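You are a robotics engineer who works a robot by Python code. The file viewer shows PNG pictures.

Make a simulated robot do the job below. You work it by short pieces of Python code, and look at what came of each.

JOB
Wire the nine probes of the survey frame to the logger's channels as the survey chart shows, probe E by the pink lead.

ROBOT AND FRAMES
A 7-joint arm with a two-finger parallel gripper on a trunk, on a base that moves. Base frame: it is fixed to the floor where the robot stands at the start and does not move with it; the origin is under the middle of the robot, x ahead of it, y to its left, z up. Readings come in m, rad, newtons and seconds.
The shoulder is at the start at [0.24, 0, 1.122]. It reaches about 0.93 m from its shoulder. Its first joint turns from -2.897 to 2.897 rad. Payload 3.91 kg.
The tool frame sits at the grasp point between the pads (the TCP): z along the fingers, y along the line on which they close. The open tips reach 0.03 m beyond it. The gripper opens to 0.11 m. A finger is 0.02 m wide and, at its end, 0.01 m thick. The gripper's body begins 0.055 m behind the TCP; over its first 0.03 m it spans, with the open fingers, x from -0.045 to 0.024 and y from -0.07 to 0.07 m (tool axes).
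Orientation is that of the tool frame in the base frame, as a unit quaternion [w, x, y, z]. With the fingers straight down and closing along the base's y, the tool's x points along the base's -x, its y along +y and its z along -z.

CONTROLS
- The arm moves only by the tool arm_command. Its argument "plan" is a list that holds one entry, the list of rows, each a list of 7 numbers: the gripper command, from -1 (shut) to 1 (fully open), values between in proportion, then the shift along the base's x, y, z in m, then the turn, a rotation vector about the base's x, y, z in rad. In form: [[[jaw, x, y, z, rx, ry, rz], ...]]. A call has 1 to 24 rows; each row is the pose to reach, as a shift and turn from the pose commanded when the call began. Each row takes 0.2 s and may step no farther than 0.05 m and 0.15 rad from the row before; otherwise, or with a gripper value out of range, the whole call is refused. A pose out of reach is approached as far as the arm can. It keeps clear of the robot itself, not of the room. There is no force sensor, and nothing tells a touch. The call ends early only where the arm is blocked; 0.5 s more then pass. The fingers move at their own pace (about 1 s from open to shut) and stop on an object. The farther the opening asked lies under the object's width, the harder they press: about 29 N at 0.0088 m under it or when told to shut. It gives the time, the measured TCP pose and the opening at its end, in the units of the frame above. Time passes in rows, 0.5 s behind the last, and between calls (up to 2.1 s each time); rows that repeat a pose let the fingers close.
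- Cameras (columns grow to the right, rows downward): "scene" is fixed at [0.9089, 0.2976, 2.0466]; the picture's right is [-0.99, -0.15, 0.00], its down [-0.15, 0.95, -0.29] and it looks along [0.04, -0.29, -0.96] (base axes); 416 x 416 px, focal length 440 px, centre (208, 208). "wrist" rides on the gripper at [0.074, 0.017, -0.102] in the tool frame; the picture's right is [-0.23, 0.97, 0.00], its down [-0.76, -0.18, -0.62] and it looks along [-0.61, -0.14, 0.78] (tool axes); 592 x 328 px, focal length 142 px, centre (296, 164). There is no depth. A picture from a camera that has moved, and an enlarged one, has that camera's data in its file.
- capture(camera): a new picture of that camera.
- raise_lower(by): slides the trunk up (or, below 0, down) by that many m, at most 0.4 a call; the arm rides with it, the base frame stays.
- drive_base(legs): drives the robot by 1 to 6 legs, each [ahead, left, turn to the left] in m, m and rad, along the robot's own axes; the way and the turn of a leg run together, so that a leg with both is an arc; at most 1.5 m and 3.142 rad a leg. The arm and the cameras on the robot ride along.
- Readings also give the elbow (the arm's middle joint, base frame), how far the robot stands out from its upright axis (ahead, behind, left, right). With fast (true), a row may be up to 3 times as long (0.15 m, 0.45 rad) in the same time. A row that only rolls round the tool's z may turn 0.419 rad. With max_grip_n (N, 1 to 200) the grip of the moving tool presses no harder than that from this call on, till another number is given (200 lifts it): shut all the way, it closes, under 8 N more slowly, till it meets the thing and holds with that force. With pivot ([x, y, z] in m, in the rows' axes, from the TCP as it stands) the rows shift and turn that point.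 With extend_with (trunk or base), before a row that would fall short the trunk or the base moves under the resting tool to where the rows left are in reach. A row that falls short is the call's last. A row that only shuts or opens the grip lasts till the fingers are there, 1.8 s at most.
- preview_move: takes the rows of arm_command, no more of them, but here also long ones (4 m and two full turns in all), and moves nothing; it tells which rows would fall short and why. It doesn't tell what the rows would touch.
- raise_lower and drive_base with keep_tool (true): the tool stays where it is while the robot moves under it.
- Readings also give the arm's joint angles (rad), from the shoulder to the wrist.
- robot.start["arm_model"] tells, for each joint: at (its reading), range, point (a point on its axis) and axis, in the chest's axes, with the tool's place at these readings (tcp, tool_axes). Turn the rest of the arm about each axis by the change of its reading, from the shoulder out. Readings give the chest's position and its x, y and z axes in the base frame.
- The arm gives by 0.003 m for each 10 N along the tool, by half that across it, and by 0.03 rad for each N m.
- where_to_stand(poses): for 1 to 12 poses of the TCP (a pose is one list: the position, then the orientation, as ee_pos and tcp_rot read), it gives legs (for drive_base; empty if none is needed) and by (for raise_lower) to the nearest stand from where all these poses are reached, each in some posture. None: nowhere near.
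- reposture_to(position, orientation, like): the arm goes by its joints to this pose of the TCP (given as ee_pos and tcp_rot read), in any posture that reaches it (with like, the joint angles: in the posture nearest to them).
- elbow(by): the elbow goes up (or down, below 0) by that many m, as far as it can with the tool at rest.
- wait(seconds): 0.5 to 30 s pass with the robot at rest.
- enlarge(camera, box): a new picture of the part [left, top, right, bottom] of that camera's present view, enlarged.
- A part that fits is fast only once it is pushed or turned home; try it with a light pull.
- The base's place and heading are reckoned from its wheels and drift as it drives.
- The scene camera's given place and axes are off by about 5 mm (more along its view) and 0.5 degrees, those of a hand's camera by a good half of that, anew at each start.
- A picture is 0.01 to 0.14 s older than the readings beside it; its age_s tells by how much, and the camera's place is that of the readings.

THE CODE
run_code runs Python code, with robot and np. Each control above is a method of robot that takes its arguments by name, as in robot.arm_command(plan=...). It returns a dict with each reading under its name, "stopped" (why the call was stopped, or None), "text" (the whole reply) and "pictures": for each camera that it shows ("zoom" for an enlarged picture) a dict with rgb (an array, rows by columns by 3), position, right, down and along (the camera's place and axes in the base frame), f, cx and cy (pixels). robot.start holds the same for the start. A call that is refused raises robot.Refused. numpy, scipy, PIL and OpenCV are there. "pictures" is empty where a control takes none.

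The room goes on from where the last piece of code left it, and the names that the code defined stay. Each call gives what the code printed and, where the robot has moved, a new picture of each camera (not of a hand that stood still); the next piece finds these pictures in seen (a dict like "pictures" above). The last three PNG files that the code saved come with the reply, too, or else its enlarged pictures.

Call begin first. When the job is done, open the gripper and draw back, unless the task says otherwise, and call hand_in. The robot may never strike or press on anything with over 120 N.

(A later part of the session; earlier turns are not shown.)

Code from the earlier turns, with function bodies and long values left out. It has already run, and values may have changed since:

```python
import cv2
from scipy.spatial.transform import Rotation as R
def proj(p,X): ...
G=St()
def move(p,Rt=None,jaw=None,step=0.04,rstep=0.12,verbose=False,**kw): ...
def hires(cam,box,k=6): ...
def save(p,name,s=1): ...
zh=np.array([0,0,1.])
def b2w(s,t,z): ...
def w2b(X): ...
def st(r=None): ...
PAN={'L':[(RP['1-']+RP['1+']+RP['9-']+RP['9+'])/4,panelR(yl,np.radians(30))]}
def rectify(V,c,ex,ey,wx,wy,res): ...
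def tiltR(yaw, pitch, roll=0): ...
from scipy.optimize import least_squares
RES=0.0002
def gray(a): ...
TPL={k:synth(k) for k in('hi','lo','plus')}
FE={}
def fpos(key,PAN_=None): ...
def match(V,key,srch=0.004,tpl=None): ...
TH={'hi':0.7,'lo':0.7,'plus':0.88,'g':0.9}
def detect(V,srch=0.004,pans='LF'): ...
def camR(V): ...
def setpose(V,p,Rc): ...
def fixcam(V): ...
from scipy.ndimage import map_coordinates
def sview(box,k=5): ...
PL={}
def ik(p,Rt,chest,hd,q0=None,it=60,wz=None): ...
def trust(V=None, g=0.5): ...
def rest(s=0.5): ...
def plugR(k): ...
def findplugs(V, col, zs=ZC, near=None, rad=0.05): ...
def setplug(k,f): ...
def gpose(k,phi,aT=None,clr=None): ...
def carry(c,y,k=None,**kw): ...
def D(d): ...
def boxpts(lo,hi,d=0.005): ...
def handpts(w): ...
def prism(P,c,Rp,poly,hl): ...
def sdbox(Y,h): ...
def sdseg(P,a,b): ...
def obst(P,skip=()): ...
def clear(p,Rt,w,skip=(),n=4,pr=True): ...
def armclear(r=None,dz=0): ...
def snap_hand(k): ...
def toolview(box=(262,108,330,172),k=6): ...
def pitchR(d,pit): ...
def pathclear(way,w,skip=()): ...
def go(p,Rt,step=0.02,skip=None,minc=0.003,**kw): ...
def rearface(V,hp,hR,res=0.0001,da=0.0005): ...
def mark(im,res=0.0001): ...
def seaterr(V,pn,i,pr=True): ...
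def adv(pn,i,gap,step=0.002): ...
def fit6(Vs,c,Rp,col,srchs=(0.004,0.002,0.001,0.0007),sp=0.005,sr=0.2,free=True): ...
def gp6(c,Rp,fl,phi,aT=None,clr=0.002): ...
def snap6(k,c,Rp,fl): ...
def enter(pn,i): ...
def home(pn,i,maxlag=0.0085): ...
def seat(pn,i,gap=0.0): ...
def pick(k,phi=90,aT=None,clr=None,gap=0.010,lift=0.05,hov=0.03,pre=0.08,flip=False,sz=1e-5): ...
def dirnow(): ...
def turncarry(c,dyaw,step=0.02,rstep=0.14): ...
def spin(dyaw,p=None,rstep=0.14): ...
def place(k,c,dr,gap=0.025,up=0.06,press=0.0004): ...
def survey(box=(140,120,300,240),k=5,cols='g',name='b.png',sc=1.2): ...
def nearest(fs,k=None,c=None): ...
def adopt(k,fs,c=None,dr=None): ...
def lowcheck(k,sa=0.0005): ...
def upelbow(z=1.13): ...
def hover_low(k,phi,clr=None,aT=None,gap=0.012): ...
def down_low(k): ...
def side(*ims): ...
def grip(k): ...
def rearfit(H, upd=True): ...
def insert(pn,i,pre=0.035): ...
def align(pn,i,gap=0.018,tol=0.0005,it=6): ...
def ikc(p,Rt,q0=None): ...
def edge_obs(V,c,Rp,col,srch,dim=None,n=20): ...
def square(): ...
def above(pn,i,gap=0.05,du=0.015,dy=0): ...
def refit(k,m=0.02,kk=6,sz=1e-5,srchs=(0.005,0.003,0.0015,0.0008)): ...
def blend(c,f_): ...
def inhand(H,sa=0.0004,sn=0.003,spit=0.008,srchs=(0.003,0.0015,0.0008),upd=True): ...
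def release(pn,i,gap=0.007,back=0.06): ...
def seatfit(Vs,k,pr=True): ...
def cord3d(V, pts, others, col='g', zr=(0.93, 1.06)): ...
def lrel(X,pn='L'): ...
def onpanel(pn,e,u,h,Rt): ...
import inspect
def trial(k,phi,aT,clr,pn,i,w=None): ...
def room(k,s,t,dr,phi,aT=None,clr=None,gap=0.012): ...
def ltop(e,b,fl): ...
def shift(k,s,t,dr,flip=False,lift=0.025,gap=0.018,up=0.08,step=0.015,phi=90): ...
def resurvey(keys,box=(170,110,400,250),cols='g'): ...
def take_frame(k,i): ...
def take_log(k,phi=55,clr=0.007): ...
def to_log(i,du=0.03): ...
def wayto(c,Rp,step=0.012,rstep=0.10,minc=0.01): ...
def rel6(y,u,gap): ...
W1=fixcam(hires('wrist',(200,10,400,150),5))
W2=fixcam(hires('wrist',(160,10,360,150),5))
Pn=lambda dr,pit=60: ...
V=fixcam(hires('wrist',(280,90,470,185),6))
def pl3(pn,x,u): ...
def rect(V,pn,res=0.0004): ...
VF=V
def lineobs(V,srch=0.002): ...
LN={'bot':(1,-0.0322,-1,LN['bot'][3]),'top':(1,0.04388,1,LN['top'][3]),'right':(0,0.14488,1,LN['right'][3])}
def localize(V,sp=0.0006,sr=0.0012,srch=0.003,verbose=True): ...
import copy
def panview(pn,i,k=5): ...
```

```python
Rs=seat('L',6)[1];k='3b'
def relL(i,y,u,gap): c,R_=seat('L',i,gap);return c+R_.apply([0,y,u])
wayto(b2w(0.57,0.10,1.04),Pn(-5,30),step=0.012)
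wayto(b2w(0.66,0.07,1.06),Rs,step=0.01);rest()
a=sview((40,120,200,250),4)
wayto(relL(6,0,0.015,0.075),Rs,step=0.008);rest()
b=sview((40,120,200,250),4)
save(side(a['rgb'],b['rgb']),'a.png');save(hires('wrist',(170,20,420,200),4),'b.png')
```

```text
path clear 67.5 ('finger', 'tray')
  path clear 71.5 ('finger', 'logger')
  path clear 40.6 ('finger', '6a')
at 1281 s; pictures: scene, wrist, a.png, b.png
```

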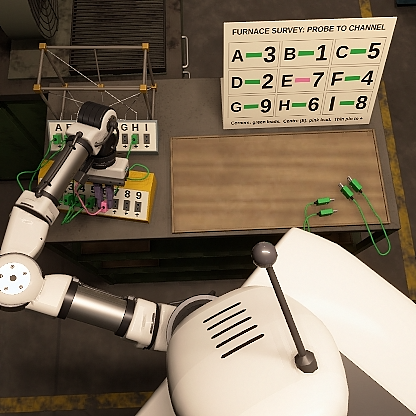

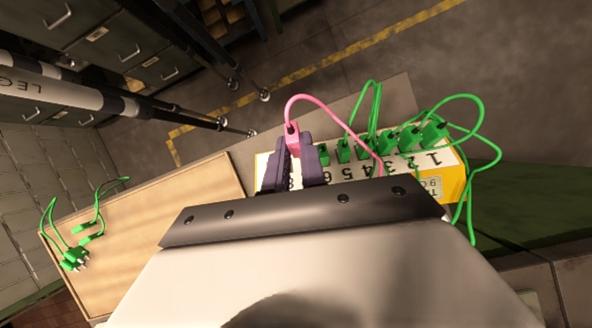

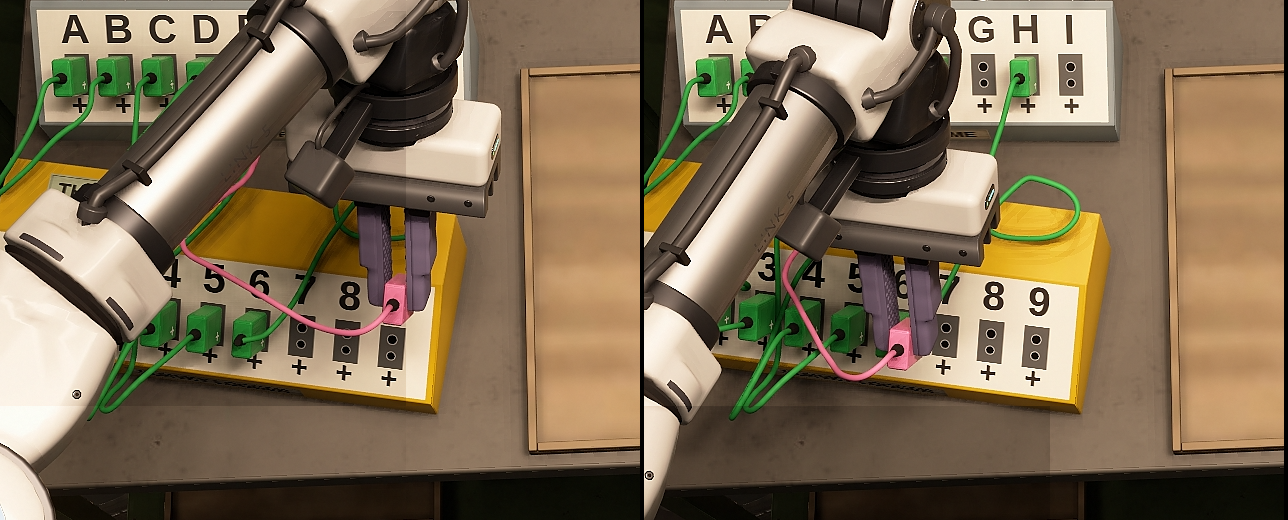

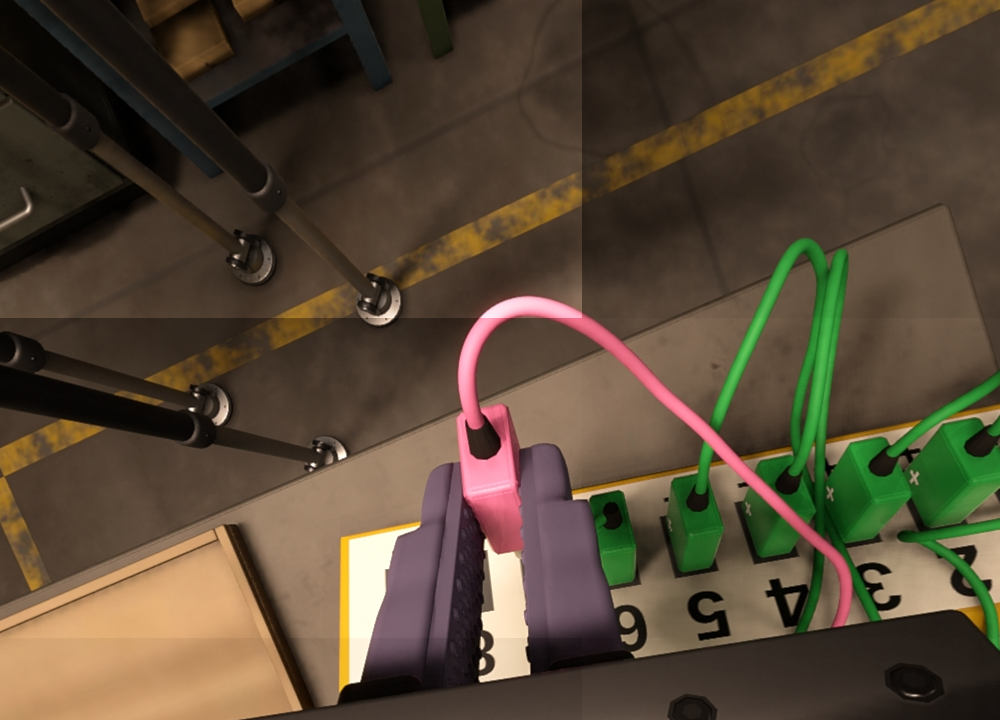

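```python
wayto(relL(6,0,-0.004,0.04),Rs,step=0.008,minc=0.003);wayto(relL(6,0,0,0.03),Rs,step=0.005,minc=0.003);rest()
V=panview('L',6);seaterr(V,'L',6);print(list(V['det']),np.round(V['corr']*1000,1));im=V['rgb'].copy()
for o in V['lo']: cv2.circle(im,tuple(o[2].astype(int)),2,(255,0,0),-1)
save(im,'b.png');save(sview((75,170,160,245),6),'a.png',2)
```

```text
path clear 10.9 ('finger', '6a')
  path clear 7.9 ('finger', '6a')
  gap 30.72 tip y -0.86 u 0.45 rot [0.2  0.07 0.06] true-cmd [-0.69 -1.    0.5 ] n 5
[('L', 8, 'hi'), ('L', 8, 'lo'), ('L', 8, 'plus')] [-0.3 -1.1  0.3 -0.1  0.2  1.2]
at 1284 s; pictures: scene, wrist, b.png, a.png
```

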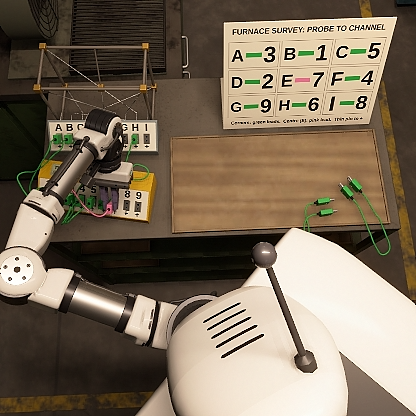

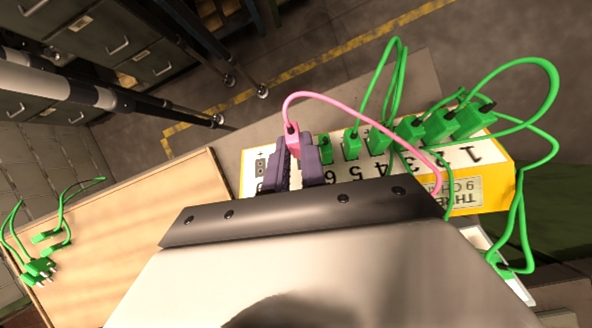

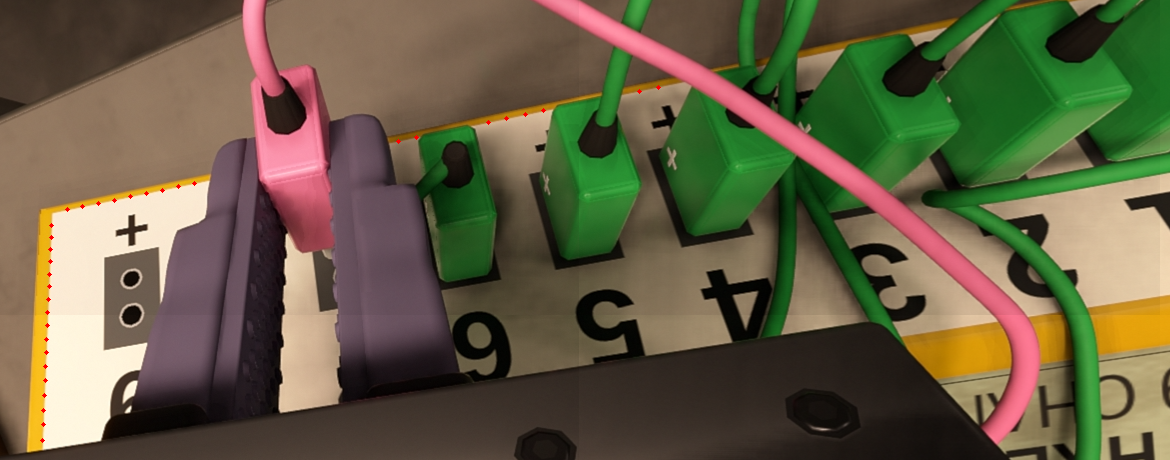

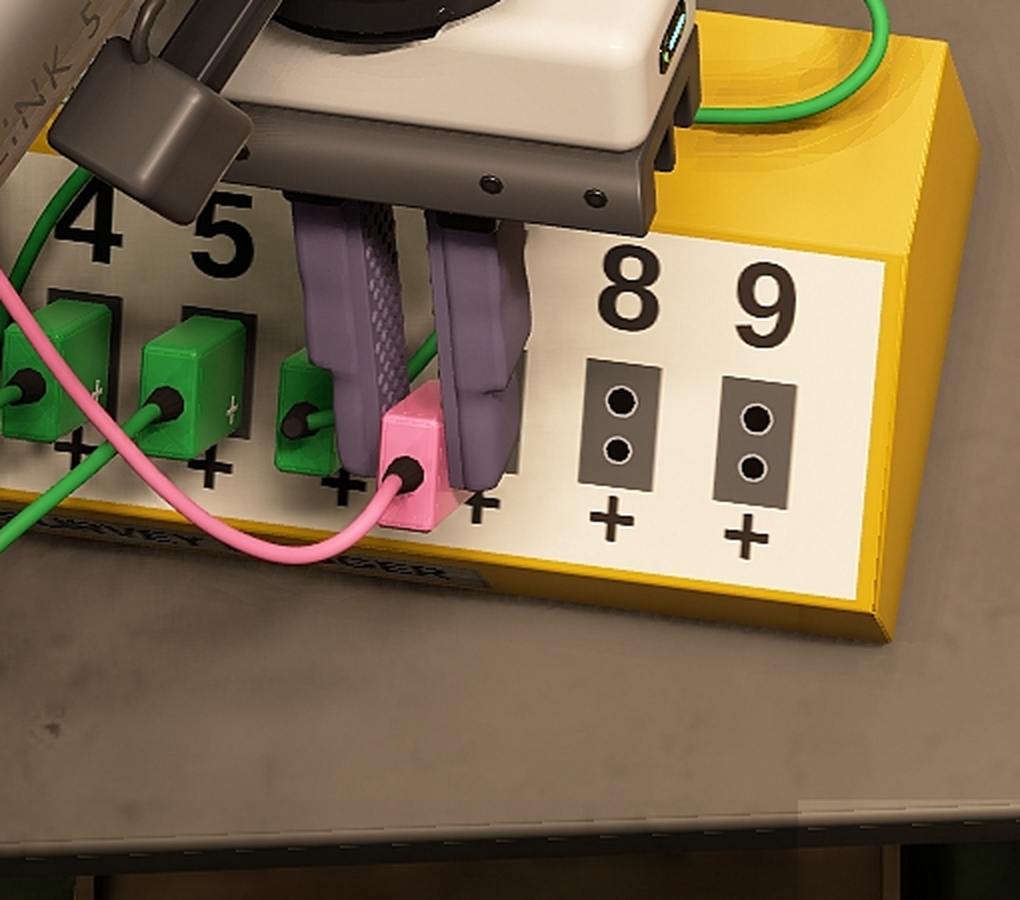

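```python
for i in(3,4,5): print(i+1,match(V,('L',i,'g'),0.002),TPL[('L',i,'g')].shape,RES)
c,Rp=PAN['L']
ims=[]
for i in(4,5):
    T=TPL[('L',i,'g')];g=gray(rectify(V,fpos(('L',i,'g')),Rp[:,0],Rp[:,1],T.shape[1]*RES,T.shape[0]*RES,RES))
    ims+=[np.dstack([np.clip(x/x.max()*255,0,255).astype(np.uint8)]*3) for x in(T,g)]
save(side(*ims),'a.png',2)
```

```text
4 (array([745.6033, 304.3882]), 0.7226182818412781, np.float32(-2.7909278e-05), np.float32(2.6723861e-05)) (110, 110) 0.0002
5 (array([611.7426, 326.4638]), 0.8702404499053955, np.float32(3.8728715e-05), np.float32(1.3780022e-05)) (110, 110) 0.0002
6 (array([484.7891, 347.4963]), 0.7857103943824768, np.float32(-4.281368e-05), np.float32(3.8829803e-06)) (110, 110) 0.0002
at 1284 s; pictures: a.png
```

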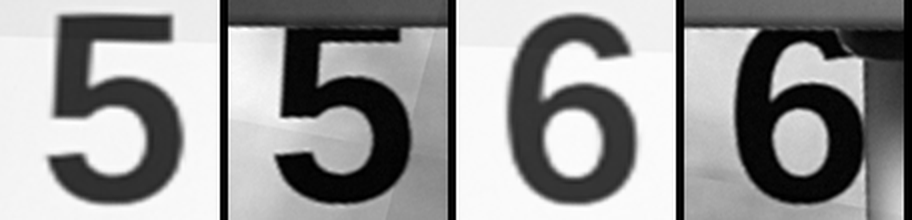

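```python
src=inspect.getsource(match).replace("T=TPL[key] if key[2]=='g' else TPL[key[2]]","T=TPL[key] if key[2] in('g','h') else TPL[key[2]]");exec(src,globals())
for i in range(9):
    T=TPL[('L',i,'g')];TPL[('L',i,'h')]=np.ascontiguousarray(T[44:,8:102]);FE[('L',i,'h')]=FE[('L',i,'g')]+np.array([0,-22*RES])
TH['h']=0.88
V=panview('L',6);seaterr(V,'L',6);print([(k_[1]+1,k_[2]) for k_ in V['det']])
print(insert('L',6,pre=0.025))
save(sview((40,120,170,245),6),'a.png',1.3)
```

```text
gap 30.69 tip y -0.89 u 0.41 rot [0.19 0.06 0.07] true-cmd [-0.66 -1.02  0.46] n 7
[(9, 'hi'), (9, 'lo'), (9, 'plus'), (5, 'h'), (6, 'h')]
  clear [(5.1, 'finger', 'logger'), (7.4, 'finger', '6a'), (32.1, 'finger', '8b')]
  path clear 7.5 ('finger', '6a')
  gap 25.93 tip y -0.52 u 0.48 rot [0.2  0.06 0.08] true-cmd [-0.9  -0.68  0.52] n 7
  gap 17.67 tip y -0.34 u 0.07 rot [-0.03 -0.05 -0.34] true-cmd [ 0.31 -0.07  0.03] n 8
 cmd 14.0  gap 14.08 tip y -0.08 u -0.17 rot [-0.06 -0.03 -0.36] true-cmd [-0.09  0.21 -0.19] n 9
 cmd 11.5  gap 11.50 tip y -0.06 u -0.01 rot [ 0.03  0.06 -0.09] true-cmd [ 0.03 -0.01  0.03] n 9
 cmd 9.0  gap 10.35 tip y -0.05 u -0.00 rot [-0.01  0.13 -0.28] true-cmd [-1.29  0.17  0.1 ] n 9
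 cmd 6.0  gap 7.12 tip y -0.07 u 0.31 rot [ 0.    0.17 -0.3 ] true-cmd [-1.04  0.15  0.44] n 10
 cmd 3.0  gap 5.53 tip y -0.06 u 0.10 rot [ 0.05  0.2  -0.19] true-cmd [-2.43  0.06  0.25] n 11
 cmd 0.0  gap 4.10 tip y -0.07 u 0.21 rot [-0.05  0.67 -0.25] true-cmd [-3.79  0.14  0.72] n 12
 cmd -3.0  gap 0.70 tip y -0.09 u 0.10 rot [-0.06  0.46 -0.28] true-cmd [-3.49  0.15  0.44] n 12
 cmd -4.5  gap 0.10 tip y -0.07 u 0.09 rot [-0.03  0.48 -0.08] true-cmd [-4.39  0.01  0.45] n 13
 cmd -6.0  gap 0.12 tip y -0.05 u 0.09 rot [-0.    0.53  0.04] true-cmd [-5.87 -0.08  0.49] n 13
 cmd 1.6  gap 0.22 tip y -0.07 u 0.18 rot [ 0.04 -0.2  -0.05] true-cmd [ 1.31 -0.05  0.03] n 13
  home at 0.12, holds: True
 cmd -3.9  gap 0.10 tip y -0.06 u 0.12 rot [-0.07  0.4  -0.07] true-cmd [-3.8   0.02  0.42] n 13
(np.float64(0.00011778431715390956), np.True_)
at 1294 s; pictures: scene, wrist, c.png, a.png
```

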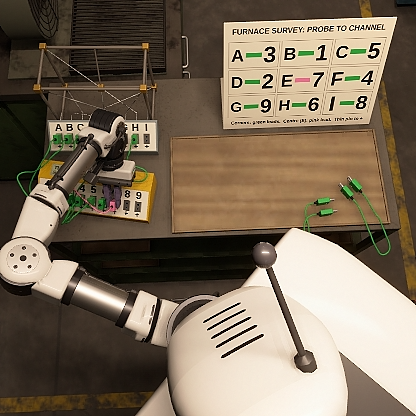

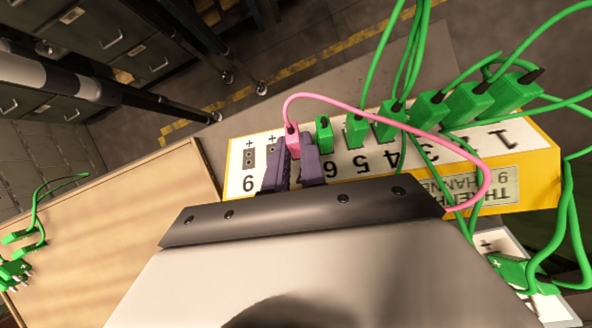

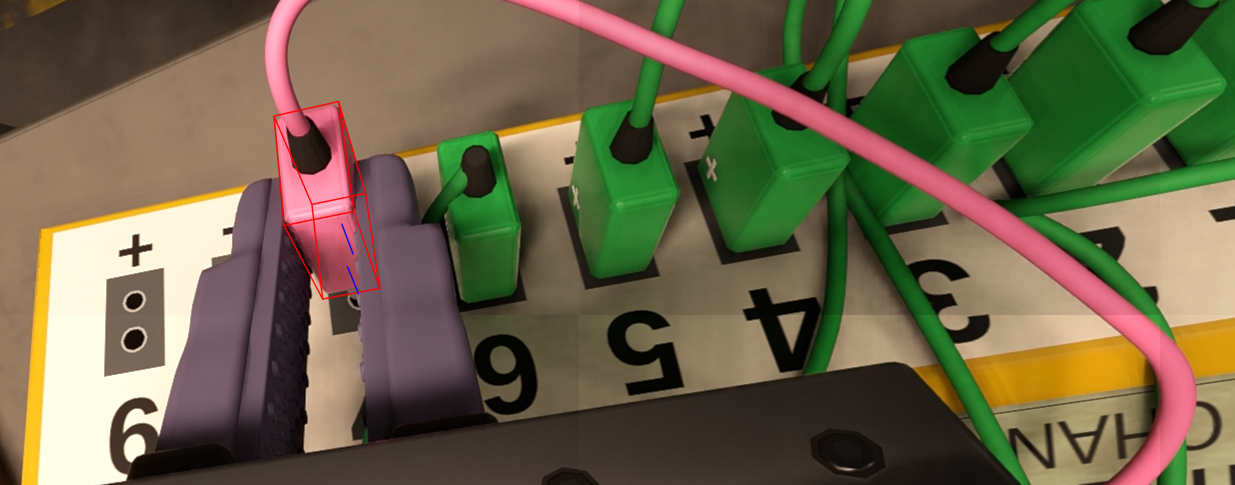

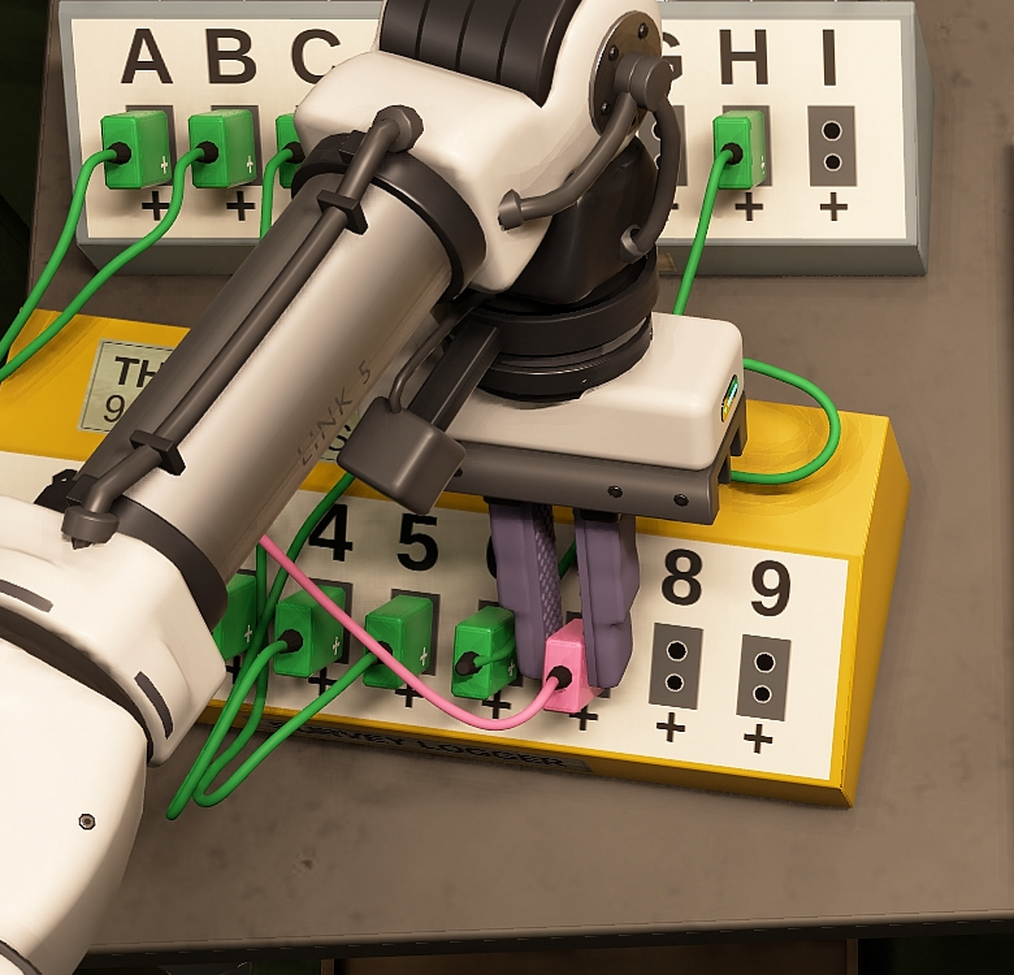

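```python
release('L',6,gap=0.006,back=0.07);G.k=None
go(G.p+zh*0.05,G.R,step=0.02,skip=());rest()
save(hires('wrist',(150,30,460,200),4),'a.png')
move(b2w(0.60,0.12,1.13),tiltR(0,0),step=0.03)
move(b2w(0.36,0.07,1.08),tiltR(0,0),step=0.04);move(b2w(0.24,0.04,1.03),tiltR(0,0),step=0.03);rest();trust()
V=hires('wrist',(180,0,380,170),5);save(V,'c.png')
move(b2w(0.40,0.10,1.08),tiltR(0,0),step=0.04);rest()
fs=resurvey(['7a','7b','9a','9b'],(260,140,416,280))
```

```text
path clear 4.0 ('finger', '6a')
  path clear 21.0 ('finger', '6a')
  path clear 60.7 ('finger', '3b')
  (direction flipped)
7a [0.1197 0.0904 0.9251] 34 0
7b [0.0932 0.108  0.9251] 34 0
9a [0.1879 0.0682 0.9251] -84 0
9b [0.1846 0.0366 0.9251] -84 0
at 1306 s; pictures: scene, wrist, a.png, c.png, b.png
```

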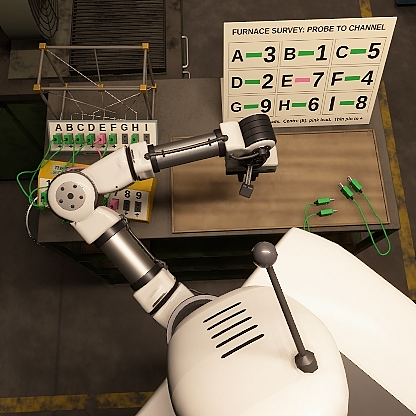

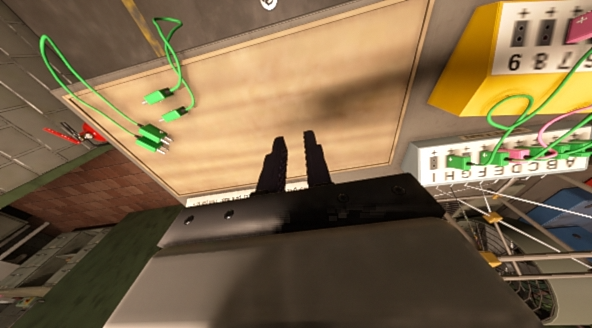

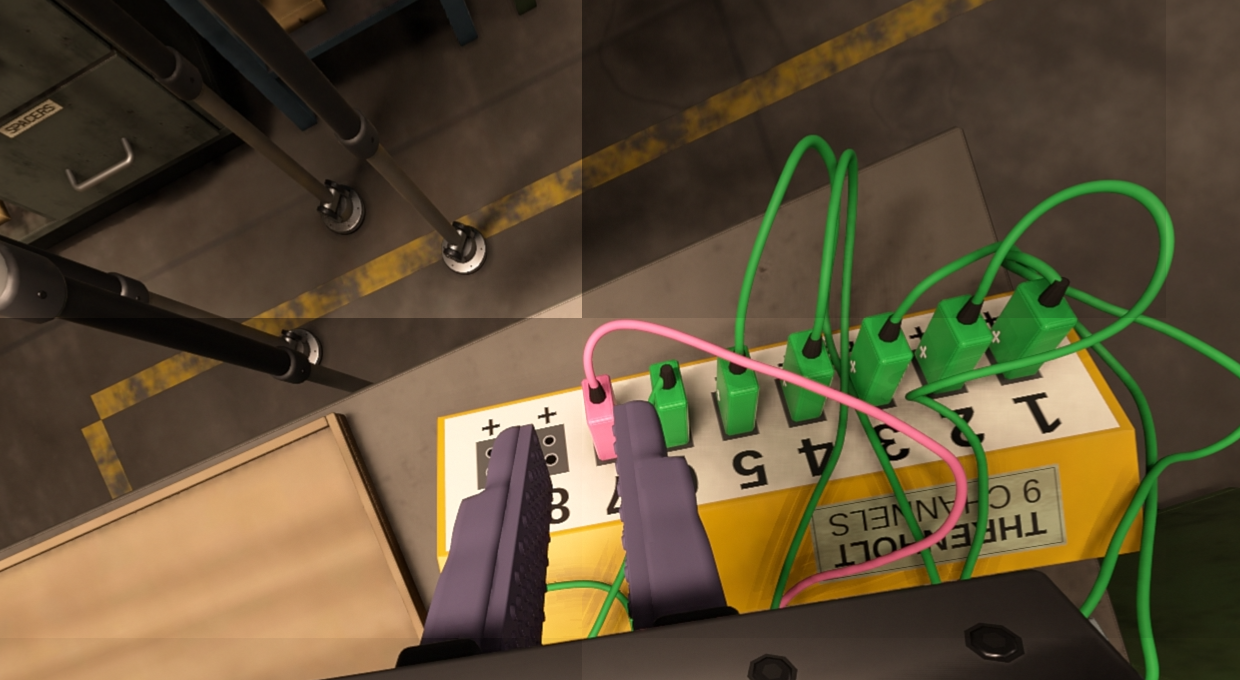

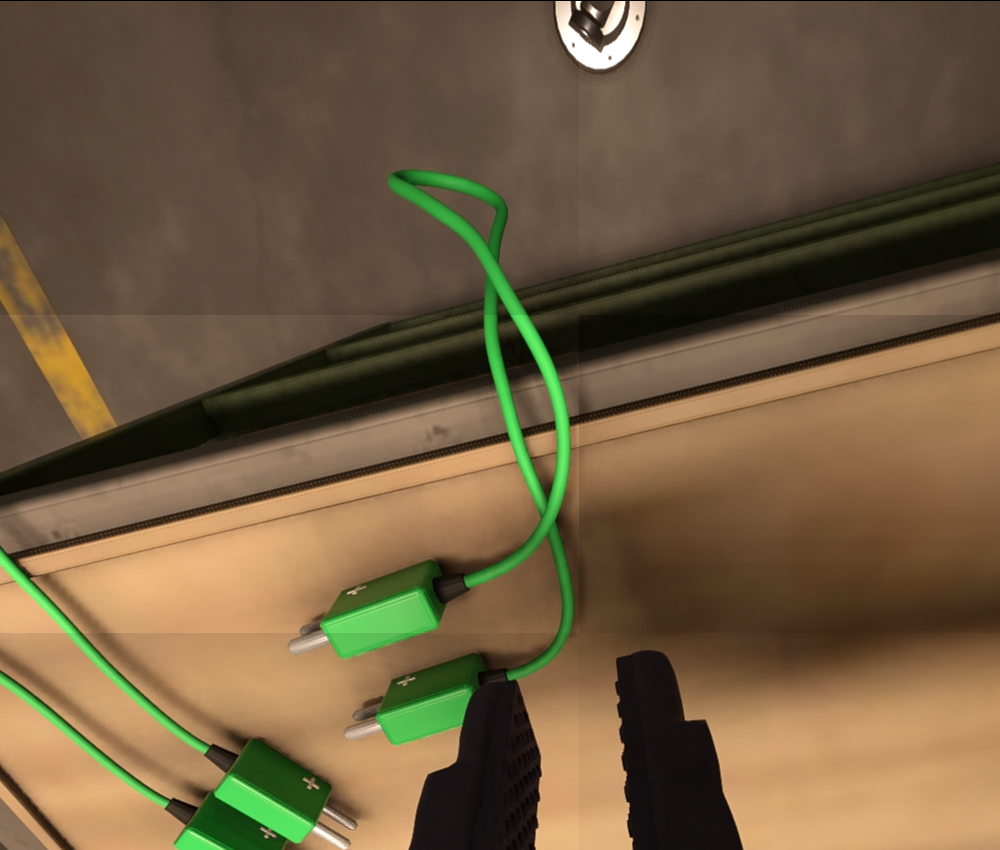

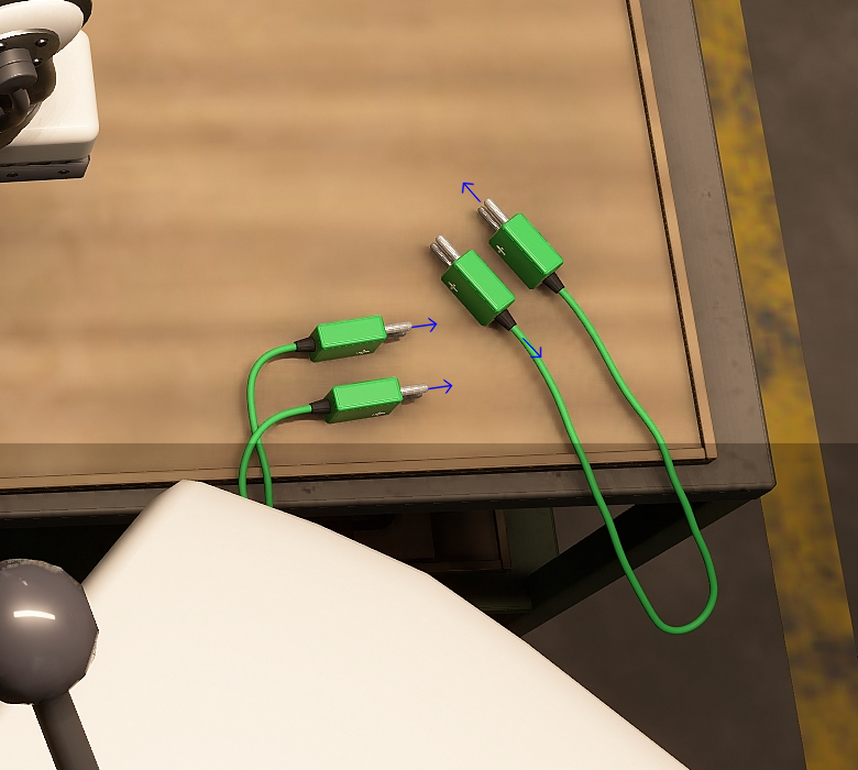

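```python
move(b2w(0.24,0.08,1.04),tiltR(-70,0),step=0.04)
V=shift('9a',0.315,0.14,-60)
move(b2w(0.46,0.12,1.08),tiltR(-40,0),step=0.04);fs=resurvey(['9a','9b'],(220,130,400,280))
```

```text
clear [(3.9, 'finger', '9b'), (4.0, 'finger', 'tray'), (9.7, 'finger', 'bench')]
plug [0.1871 0.0673 0.9251] dir -84.1 n 34 inl 34 med 0.11
  refit d [-0.8 -0.9 -0. ] -0.4
  width 0.0117
  dir now -60 q [0.283, 1.634, 1.595, 1.993, -1.618, -1.522, -0.424]
plug [0.3166 0.1398 0.9251] dir -58.9 n 34 inl 34 med 0.14
  refit d [ 1.6 -0.2  0. ] 1.1
9a [0.3165 0.1398 0.9251] -58 0
  (direction flipped)
9b [0.1865 0.0449 0.9251] -120 0
at 1328 s; pictures: scene, wrist, b.png
```

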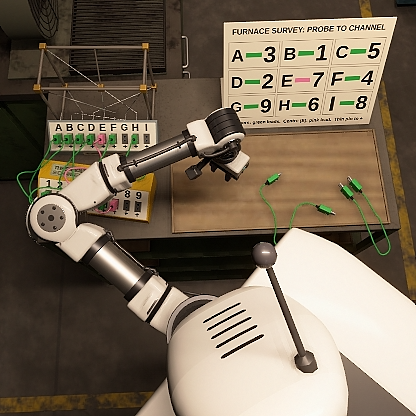

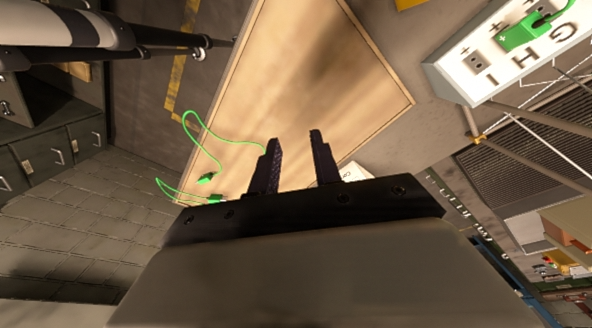

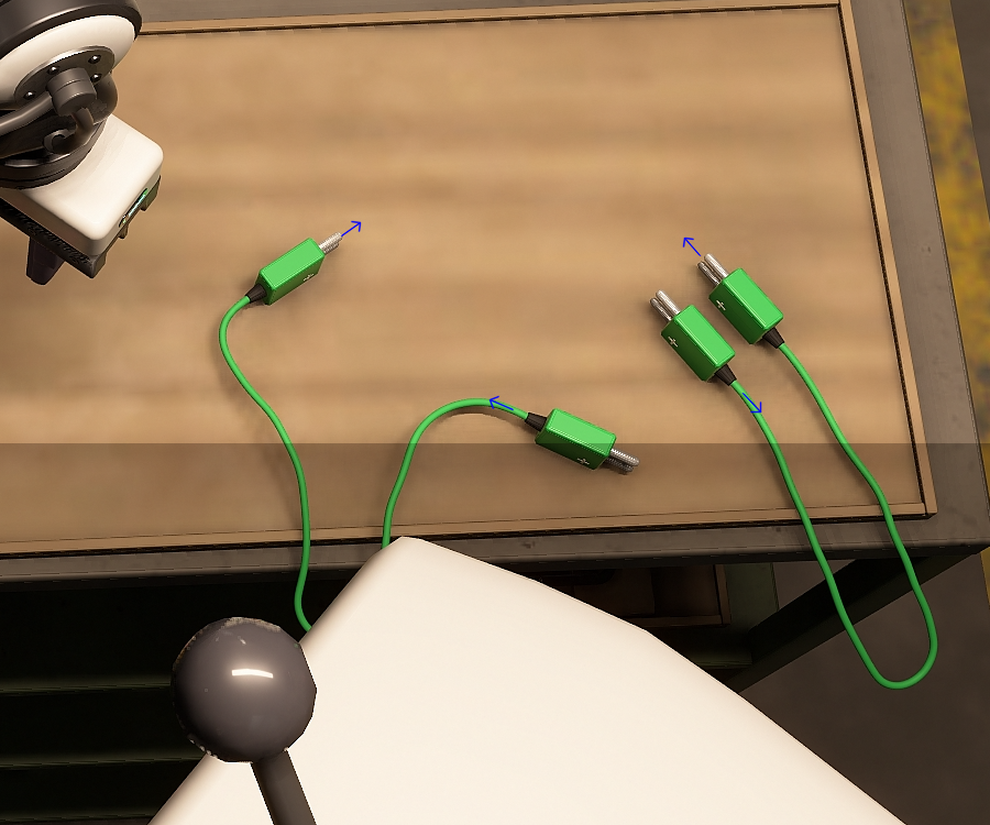

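```python
move(b2w(0.24,0.07,1.04),tiltR(-100,0),step=0.04)
V=shift('9b',0.24,0.16,-78)
move(b2w(0.46,0.12,1.08),tiltR(-50,0),step=0.04);fs=resurvey(['9a','9b'],(220,130,400,280))
V=shift('9a',0.425,0.2,-42)
move(b2w(0.55,0.14,1.09),tiltR(-40,0),step=0.04);fs=resurvey(['9a','9b'],(190,120,380,270))
```

```text
clear [(4.0, 'finger', 'tray'), (9.7, 'finger', 'bench'), (14.6, 'finger', 'rim')]
plug [0.186  0.0447 0.9251] dir -119.8 n 34 inl 34 med 0.05
  refit d [-0.5 -0.2 -0. ] 0.3
  width 0.0119
  dir now -78 q [0.503, 1.618, 1.581, 1.784, -1.614, -1.552, -0.119]
plug [0.2382 0.16   0.9251] dir -76.6 n 34 inl 34 med 0.08
  refit d [-1.8 -0.   0. ] 1.4
9a [0.3184 0.1418 0.9251] -68 0
9b [0.2398 0.1608 0.9251] -76 0
  clear [(4.0, 'finger', 'tray'), (9.7, 'finger', 'bench'), (41.6, 'finger', '9b')]
plug [0.3183 0.1416 0.9251] dir -68.8 n 34 inl 34 med 0.15
  refit d [-0.1 -0.2  0. ] -0.7
  width 0.0119
  dir now -42 q [0.051, 1.625, 1.581, 1.918, -1.621, -1.543, -0.426]
plug [0.4232 0.1987 0.9251] dir -35.3 n 34 inl 34 med 0.09
  refit d [-1.8 -1.3  0. ] 6.7
9a [0.4237 0.1987 0.9251] -35 0
9b [0.245  0.1774 0.9191] -74 -1
Traceback (most recent call last):
  File "code192", line 5, in <module>
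    move(b2w(0.55,0.14,1.09),tiltR(-40,0),step=0.04);fs=resurvey(['9a','9b'],(190,120,380,270))
                                                        ~~~~~~~~^^^^^^^^^^^^^^^^^^^^^^^^^^^^^^^
  File "code145", line 8, in resurvey
    if FL[k]: raise Short(k+' lies flat')
              ^^^^^^^^^^^^^^^^^^^^^^^^^^^
Short: 9b lies flat
at 1369 s; pictures: scene, wrist, b.png
```

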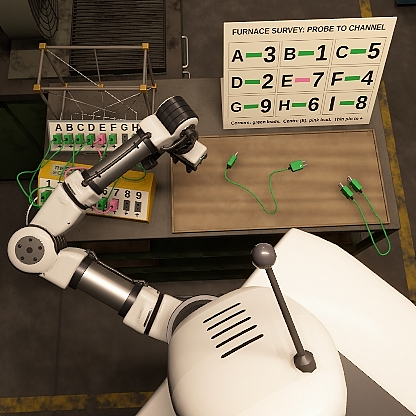

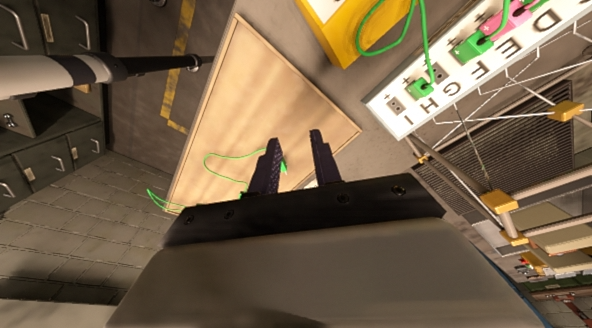

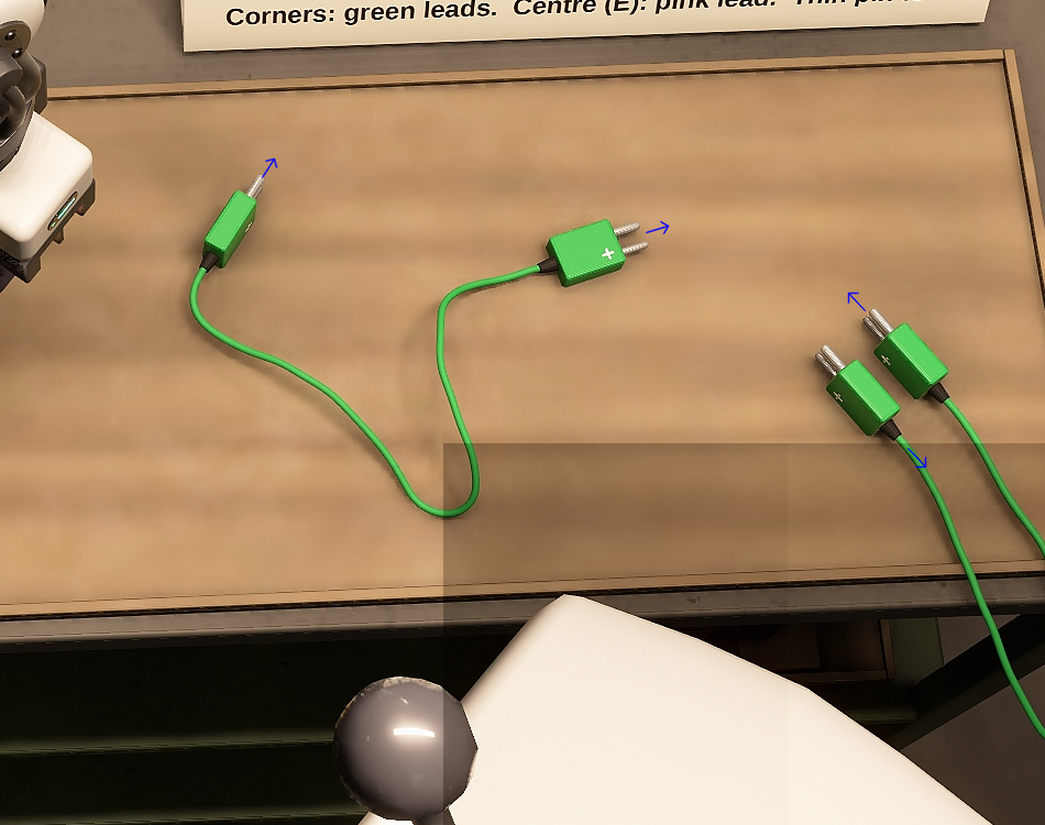

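```python
def trialpose(k,phi,aT,clr,pn,i,gap=0):
    p,Rt=gpose(k,phi,aT,clr);hp=Rt.inv().apply(PL[k][0]-p);hR=Rt.inv()*plugR(k)
    c,Rs=seat(pn,i,gap);R2=Rs*hR.inv();return c-R2.apply(hp),R2
ch=np.array(G.last['chest position']);hd=np.arctan2(G.last['chest axes'][0][1],G.last['chest axes'][0][0])
for pn,i in(('L',8),('F',8)):
    p,Rt=trialpose('9b',36,0.003,0.0015,pn,i);print(pn,end='');clear(p,Rt,0.032,('9b',))
    for dz in(0,0.1,0.2,0.3):
        for q0 in([-0.6,1.9,1.5,2.0,-1.0,-1.7,1.0],):
            q,e,el=ik(p,Rt,ch+zh*dz,hd,q0);print(dz,np.round(q,2),round(e,4),np.round(w2b(el),2))
p,Rt=trialpose('9b',36,0.003,0.0015,'L',8);p2,_=trialpose('9b',36,0.003,0.0015,'L',8,0.07)
qq=Rt.as_quat()[[3,0,1,2]]
r=robot.where_to_stand(poses=[list(map(float,np.r_[p,qq])),list(map(float,np.r_[p2,qq]))]);print(r['text'])
```

```text
L  clear [(7.0, 'finger', 'logger'), (38.5, 'finger', 'bench'), (48.9, 'finger', '3b'), (71.6, 'body', 'rim')]
0 [-0.77  1.65  1.75  2.57 -0.7  -1.74  0.42] 0.0881 [ 0.88 -0.23  1.18]
0.1 [-0.69  1.53  2.14  2.57 -0.32 -1.7   0.34] 0.033 [ 0.88 -0.2   1.23]
0.2 [-0.64  1.38  2.4   2.43 -0.07 -1.62  0.27] 0.0 [ 0.86 -0.19  1.27]
0.3 [-0.6   1.23  2.54  2.18  0.08 -1.51  0.2 ] 0.0 [ 0.84 -0.18  1.31]
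F  clear [(7.0, 'finger', 'fpanel'), (19.2, 'finger', '6b'), (36.2, 'finger', 'frame'), (36.6, 'body', 'logger')]
0 [-0.23  1.63  1.7   2.1  -0.82 -1.75  0.41] 0.0 [ 0.81 -0.05  1.18]
0.1 [-0.2   1.49  1.89  2.03 -0.63 -1.67  0.34] 0.0 [ 0.81 -0.04  1.22]
0.2 [-0.16  1.35  2.04  1.88 -0.46 -1.57  0.28] 0.0 [ 0.79 -0.04  1.27]
0.3 [-0.11  1.19  2.15  1.67 -0.33 -1.45  0.23] 0.0 [ 0.76 -0.04  1.31]
legs: []
by: -0.3
at 1369 s; pictures: scene, wrist
```

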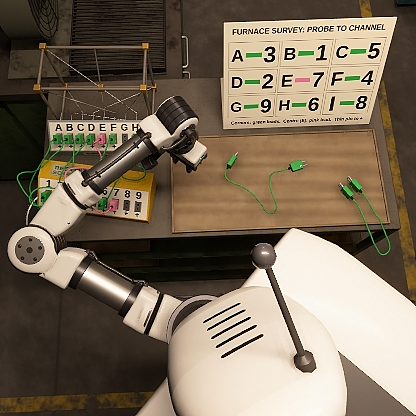

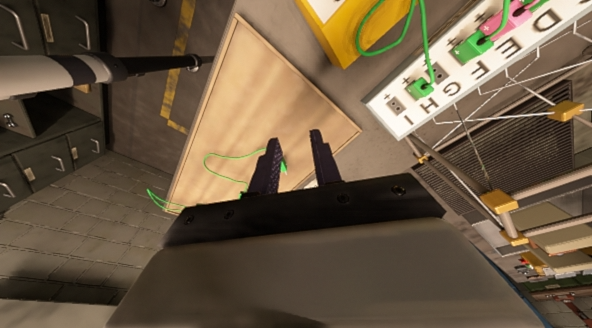

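```python
move(b2w(0.47,0.17,1.08),tiltR(-35,0),step=0.03)
take_log('9a',52,0.007);st()
```

```text
clear [(7.1, 'finger', 'tray'), (12.8, 'finger', 'bench'), (57.1, 'cam', 'tray'), (60.0, 'finger', 'rim')]
  path clear 72.5 ('finger', '9a')
  arm clear [(84, '3b'), (92, '6a'), (103, 'logger')] elbow [ 0.8321 -0.0753  1.1899]
  path clear 37.1 ('finger', 'tray')
in hand: d mm [-0.14  0.96 -0.08] deg [-0.02 -0.01 -0.7 ] n 36 inl 36
  arm clear [(94, '3b'), (103, '6a'), (109, 'logger')] elbow [ 0.8283 -0.073   1.1538]
  path clear 17.1 ('finger', 'tray')
in hand: d mm [ 0.12 -1.55  0.38] deg [-0.01  0.01  0.01] n 37 inl 36
  path clear 7.1 ('finger', 'tray')
in hand: d mm [-0.1  -0.72 -0.45] deg [-0.01  0.02  0.2 ] n 37 inl 35
  width 0.0119
  in hand: a 0.09 up -0.28 pitch -0.06 deg, edge bias 0.31 33
tcp b [0.4315 0.1864 0.9978] elbow b [ 0.827  -0.0788  1.1621] q [-0.325, 1.607, 1.557, 2.344, -1.189, -1.014, -0.717] w 0.0119 chest z 1.1496
at 1381 s; pictures: scene, wrist, a.png, b.png
```

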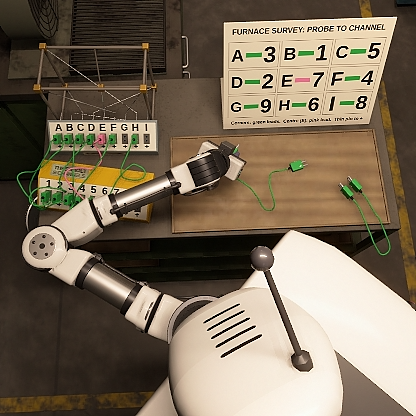

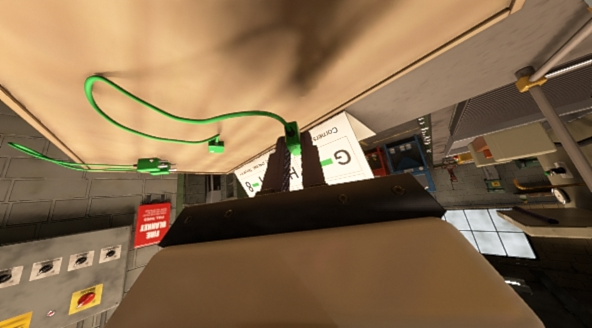

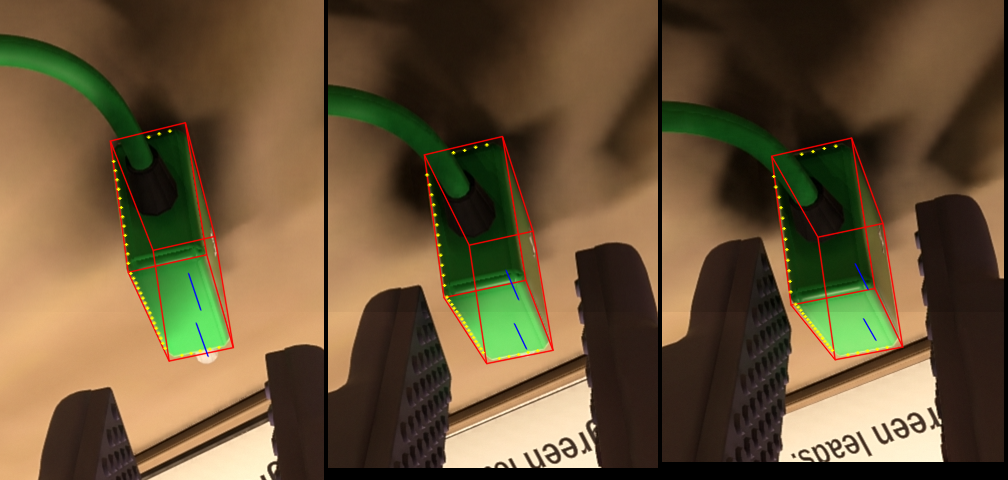

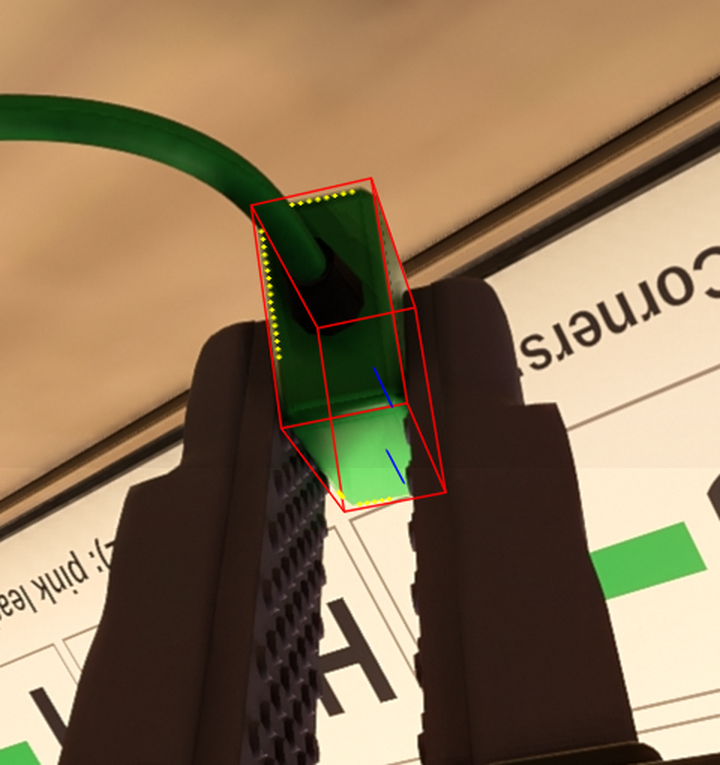

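```python
Rs=seat('L',7)[1]
wayto(b2w(0.52,0.18,1.02),Pn(-20,40),step=0.008,rstep=0.08)
wayto(b2w(0.63,0.12,1.04),Rs,step=0.008)
wayto(relL(7,0,0.008,0.065),Rs,step=0.007);rest()
save(sview((90,120,310,260),5),'a.png');save(hires('wrist',(150,20,420,200),4),'b.png')
```

```text
path clear 59.8 ('finger', 'tray')
  path clear 56.0 ('finger', 'logger')
  path clear 29.8 ('finger', '3b')
at 1394 s; pictures: scene, wrist, a.png, b.png
```

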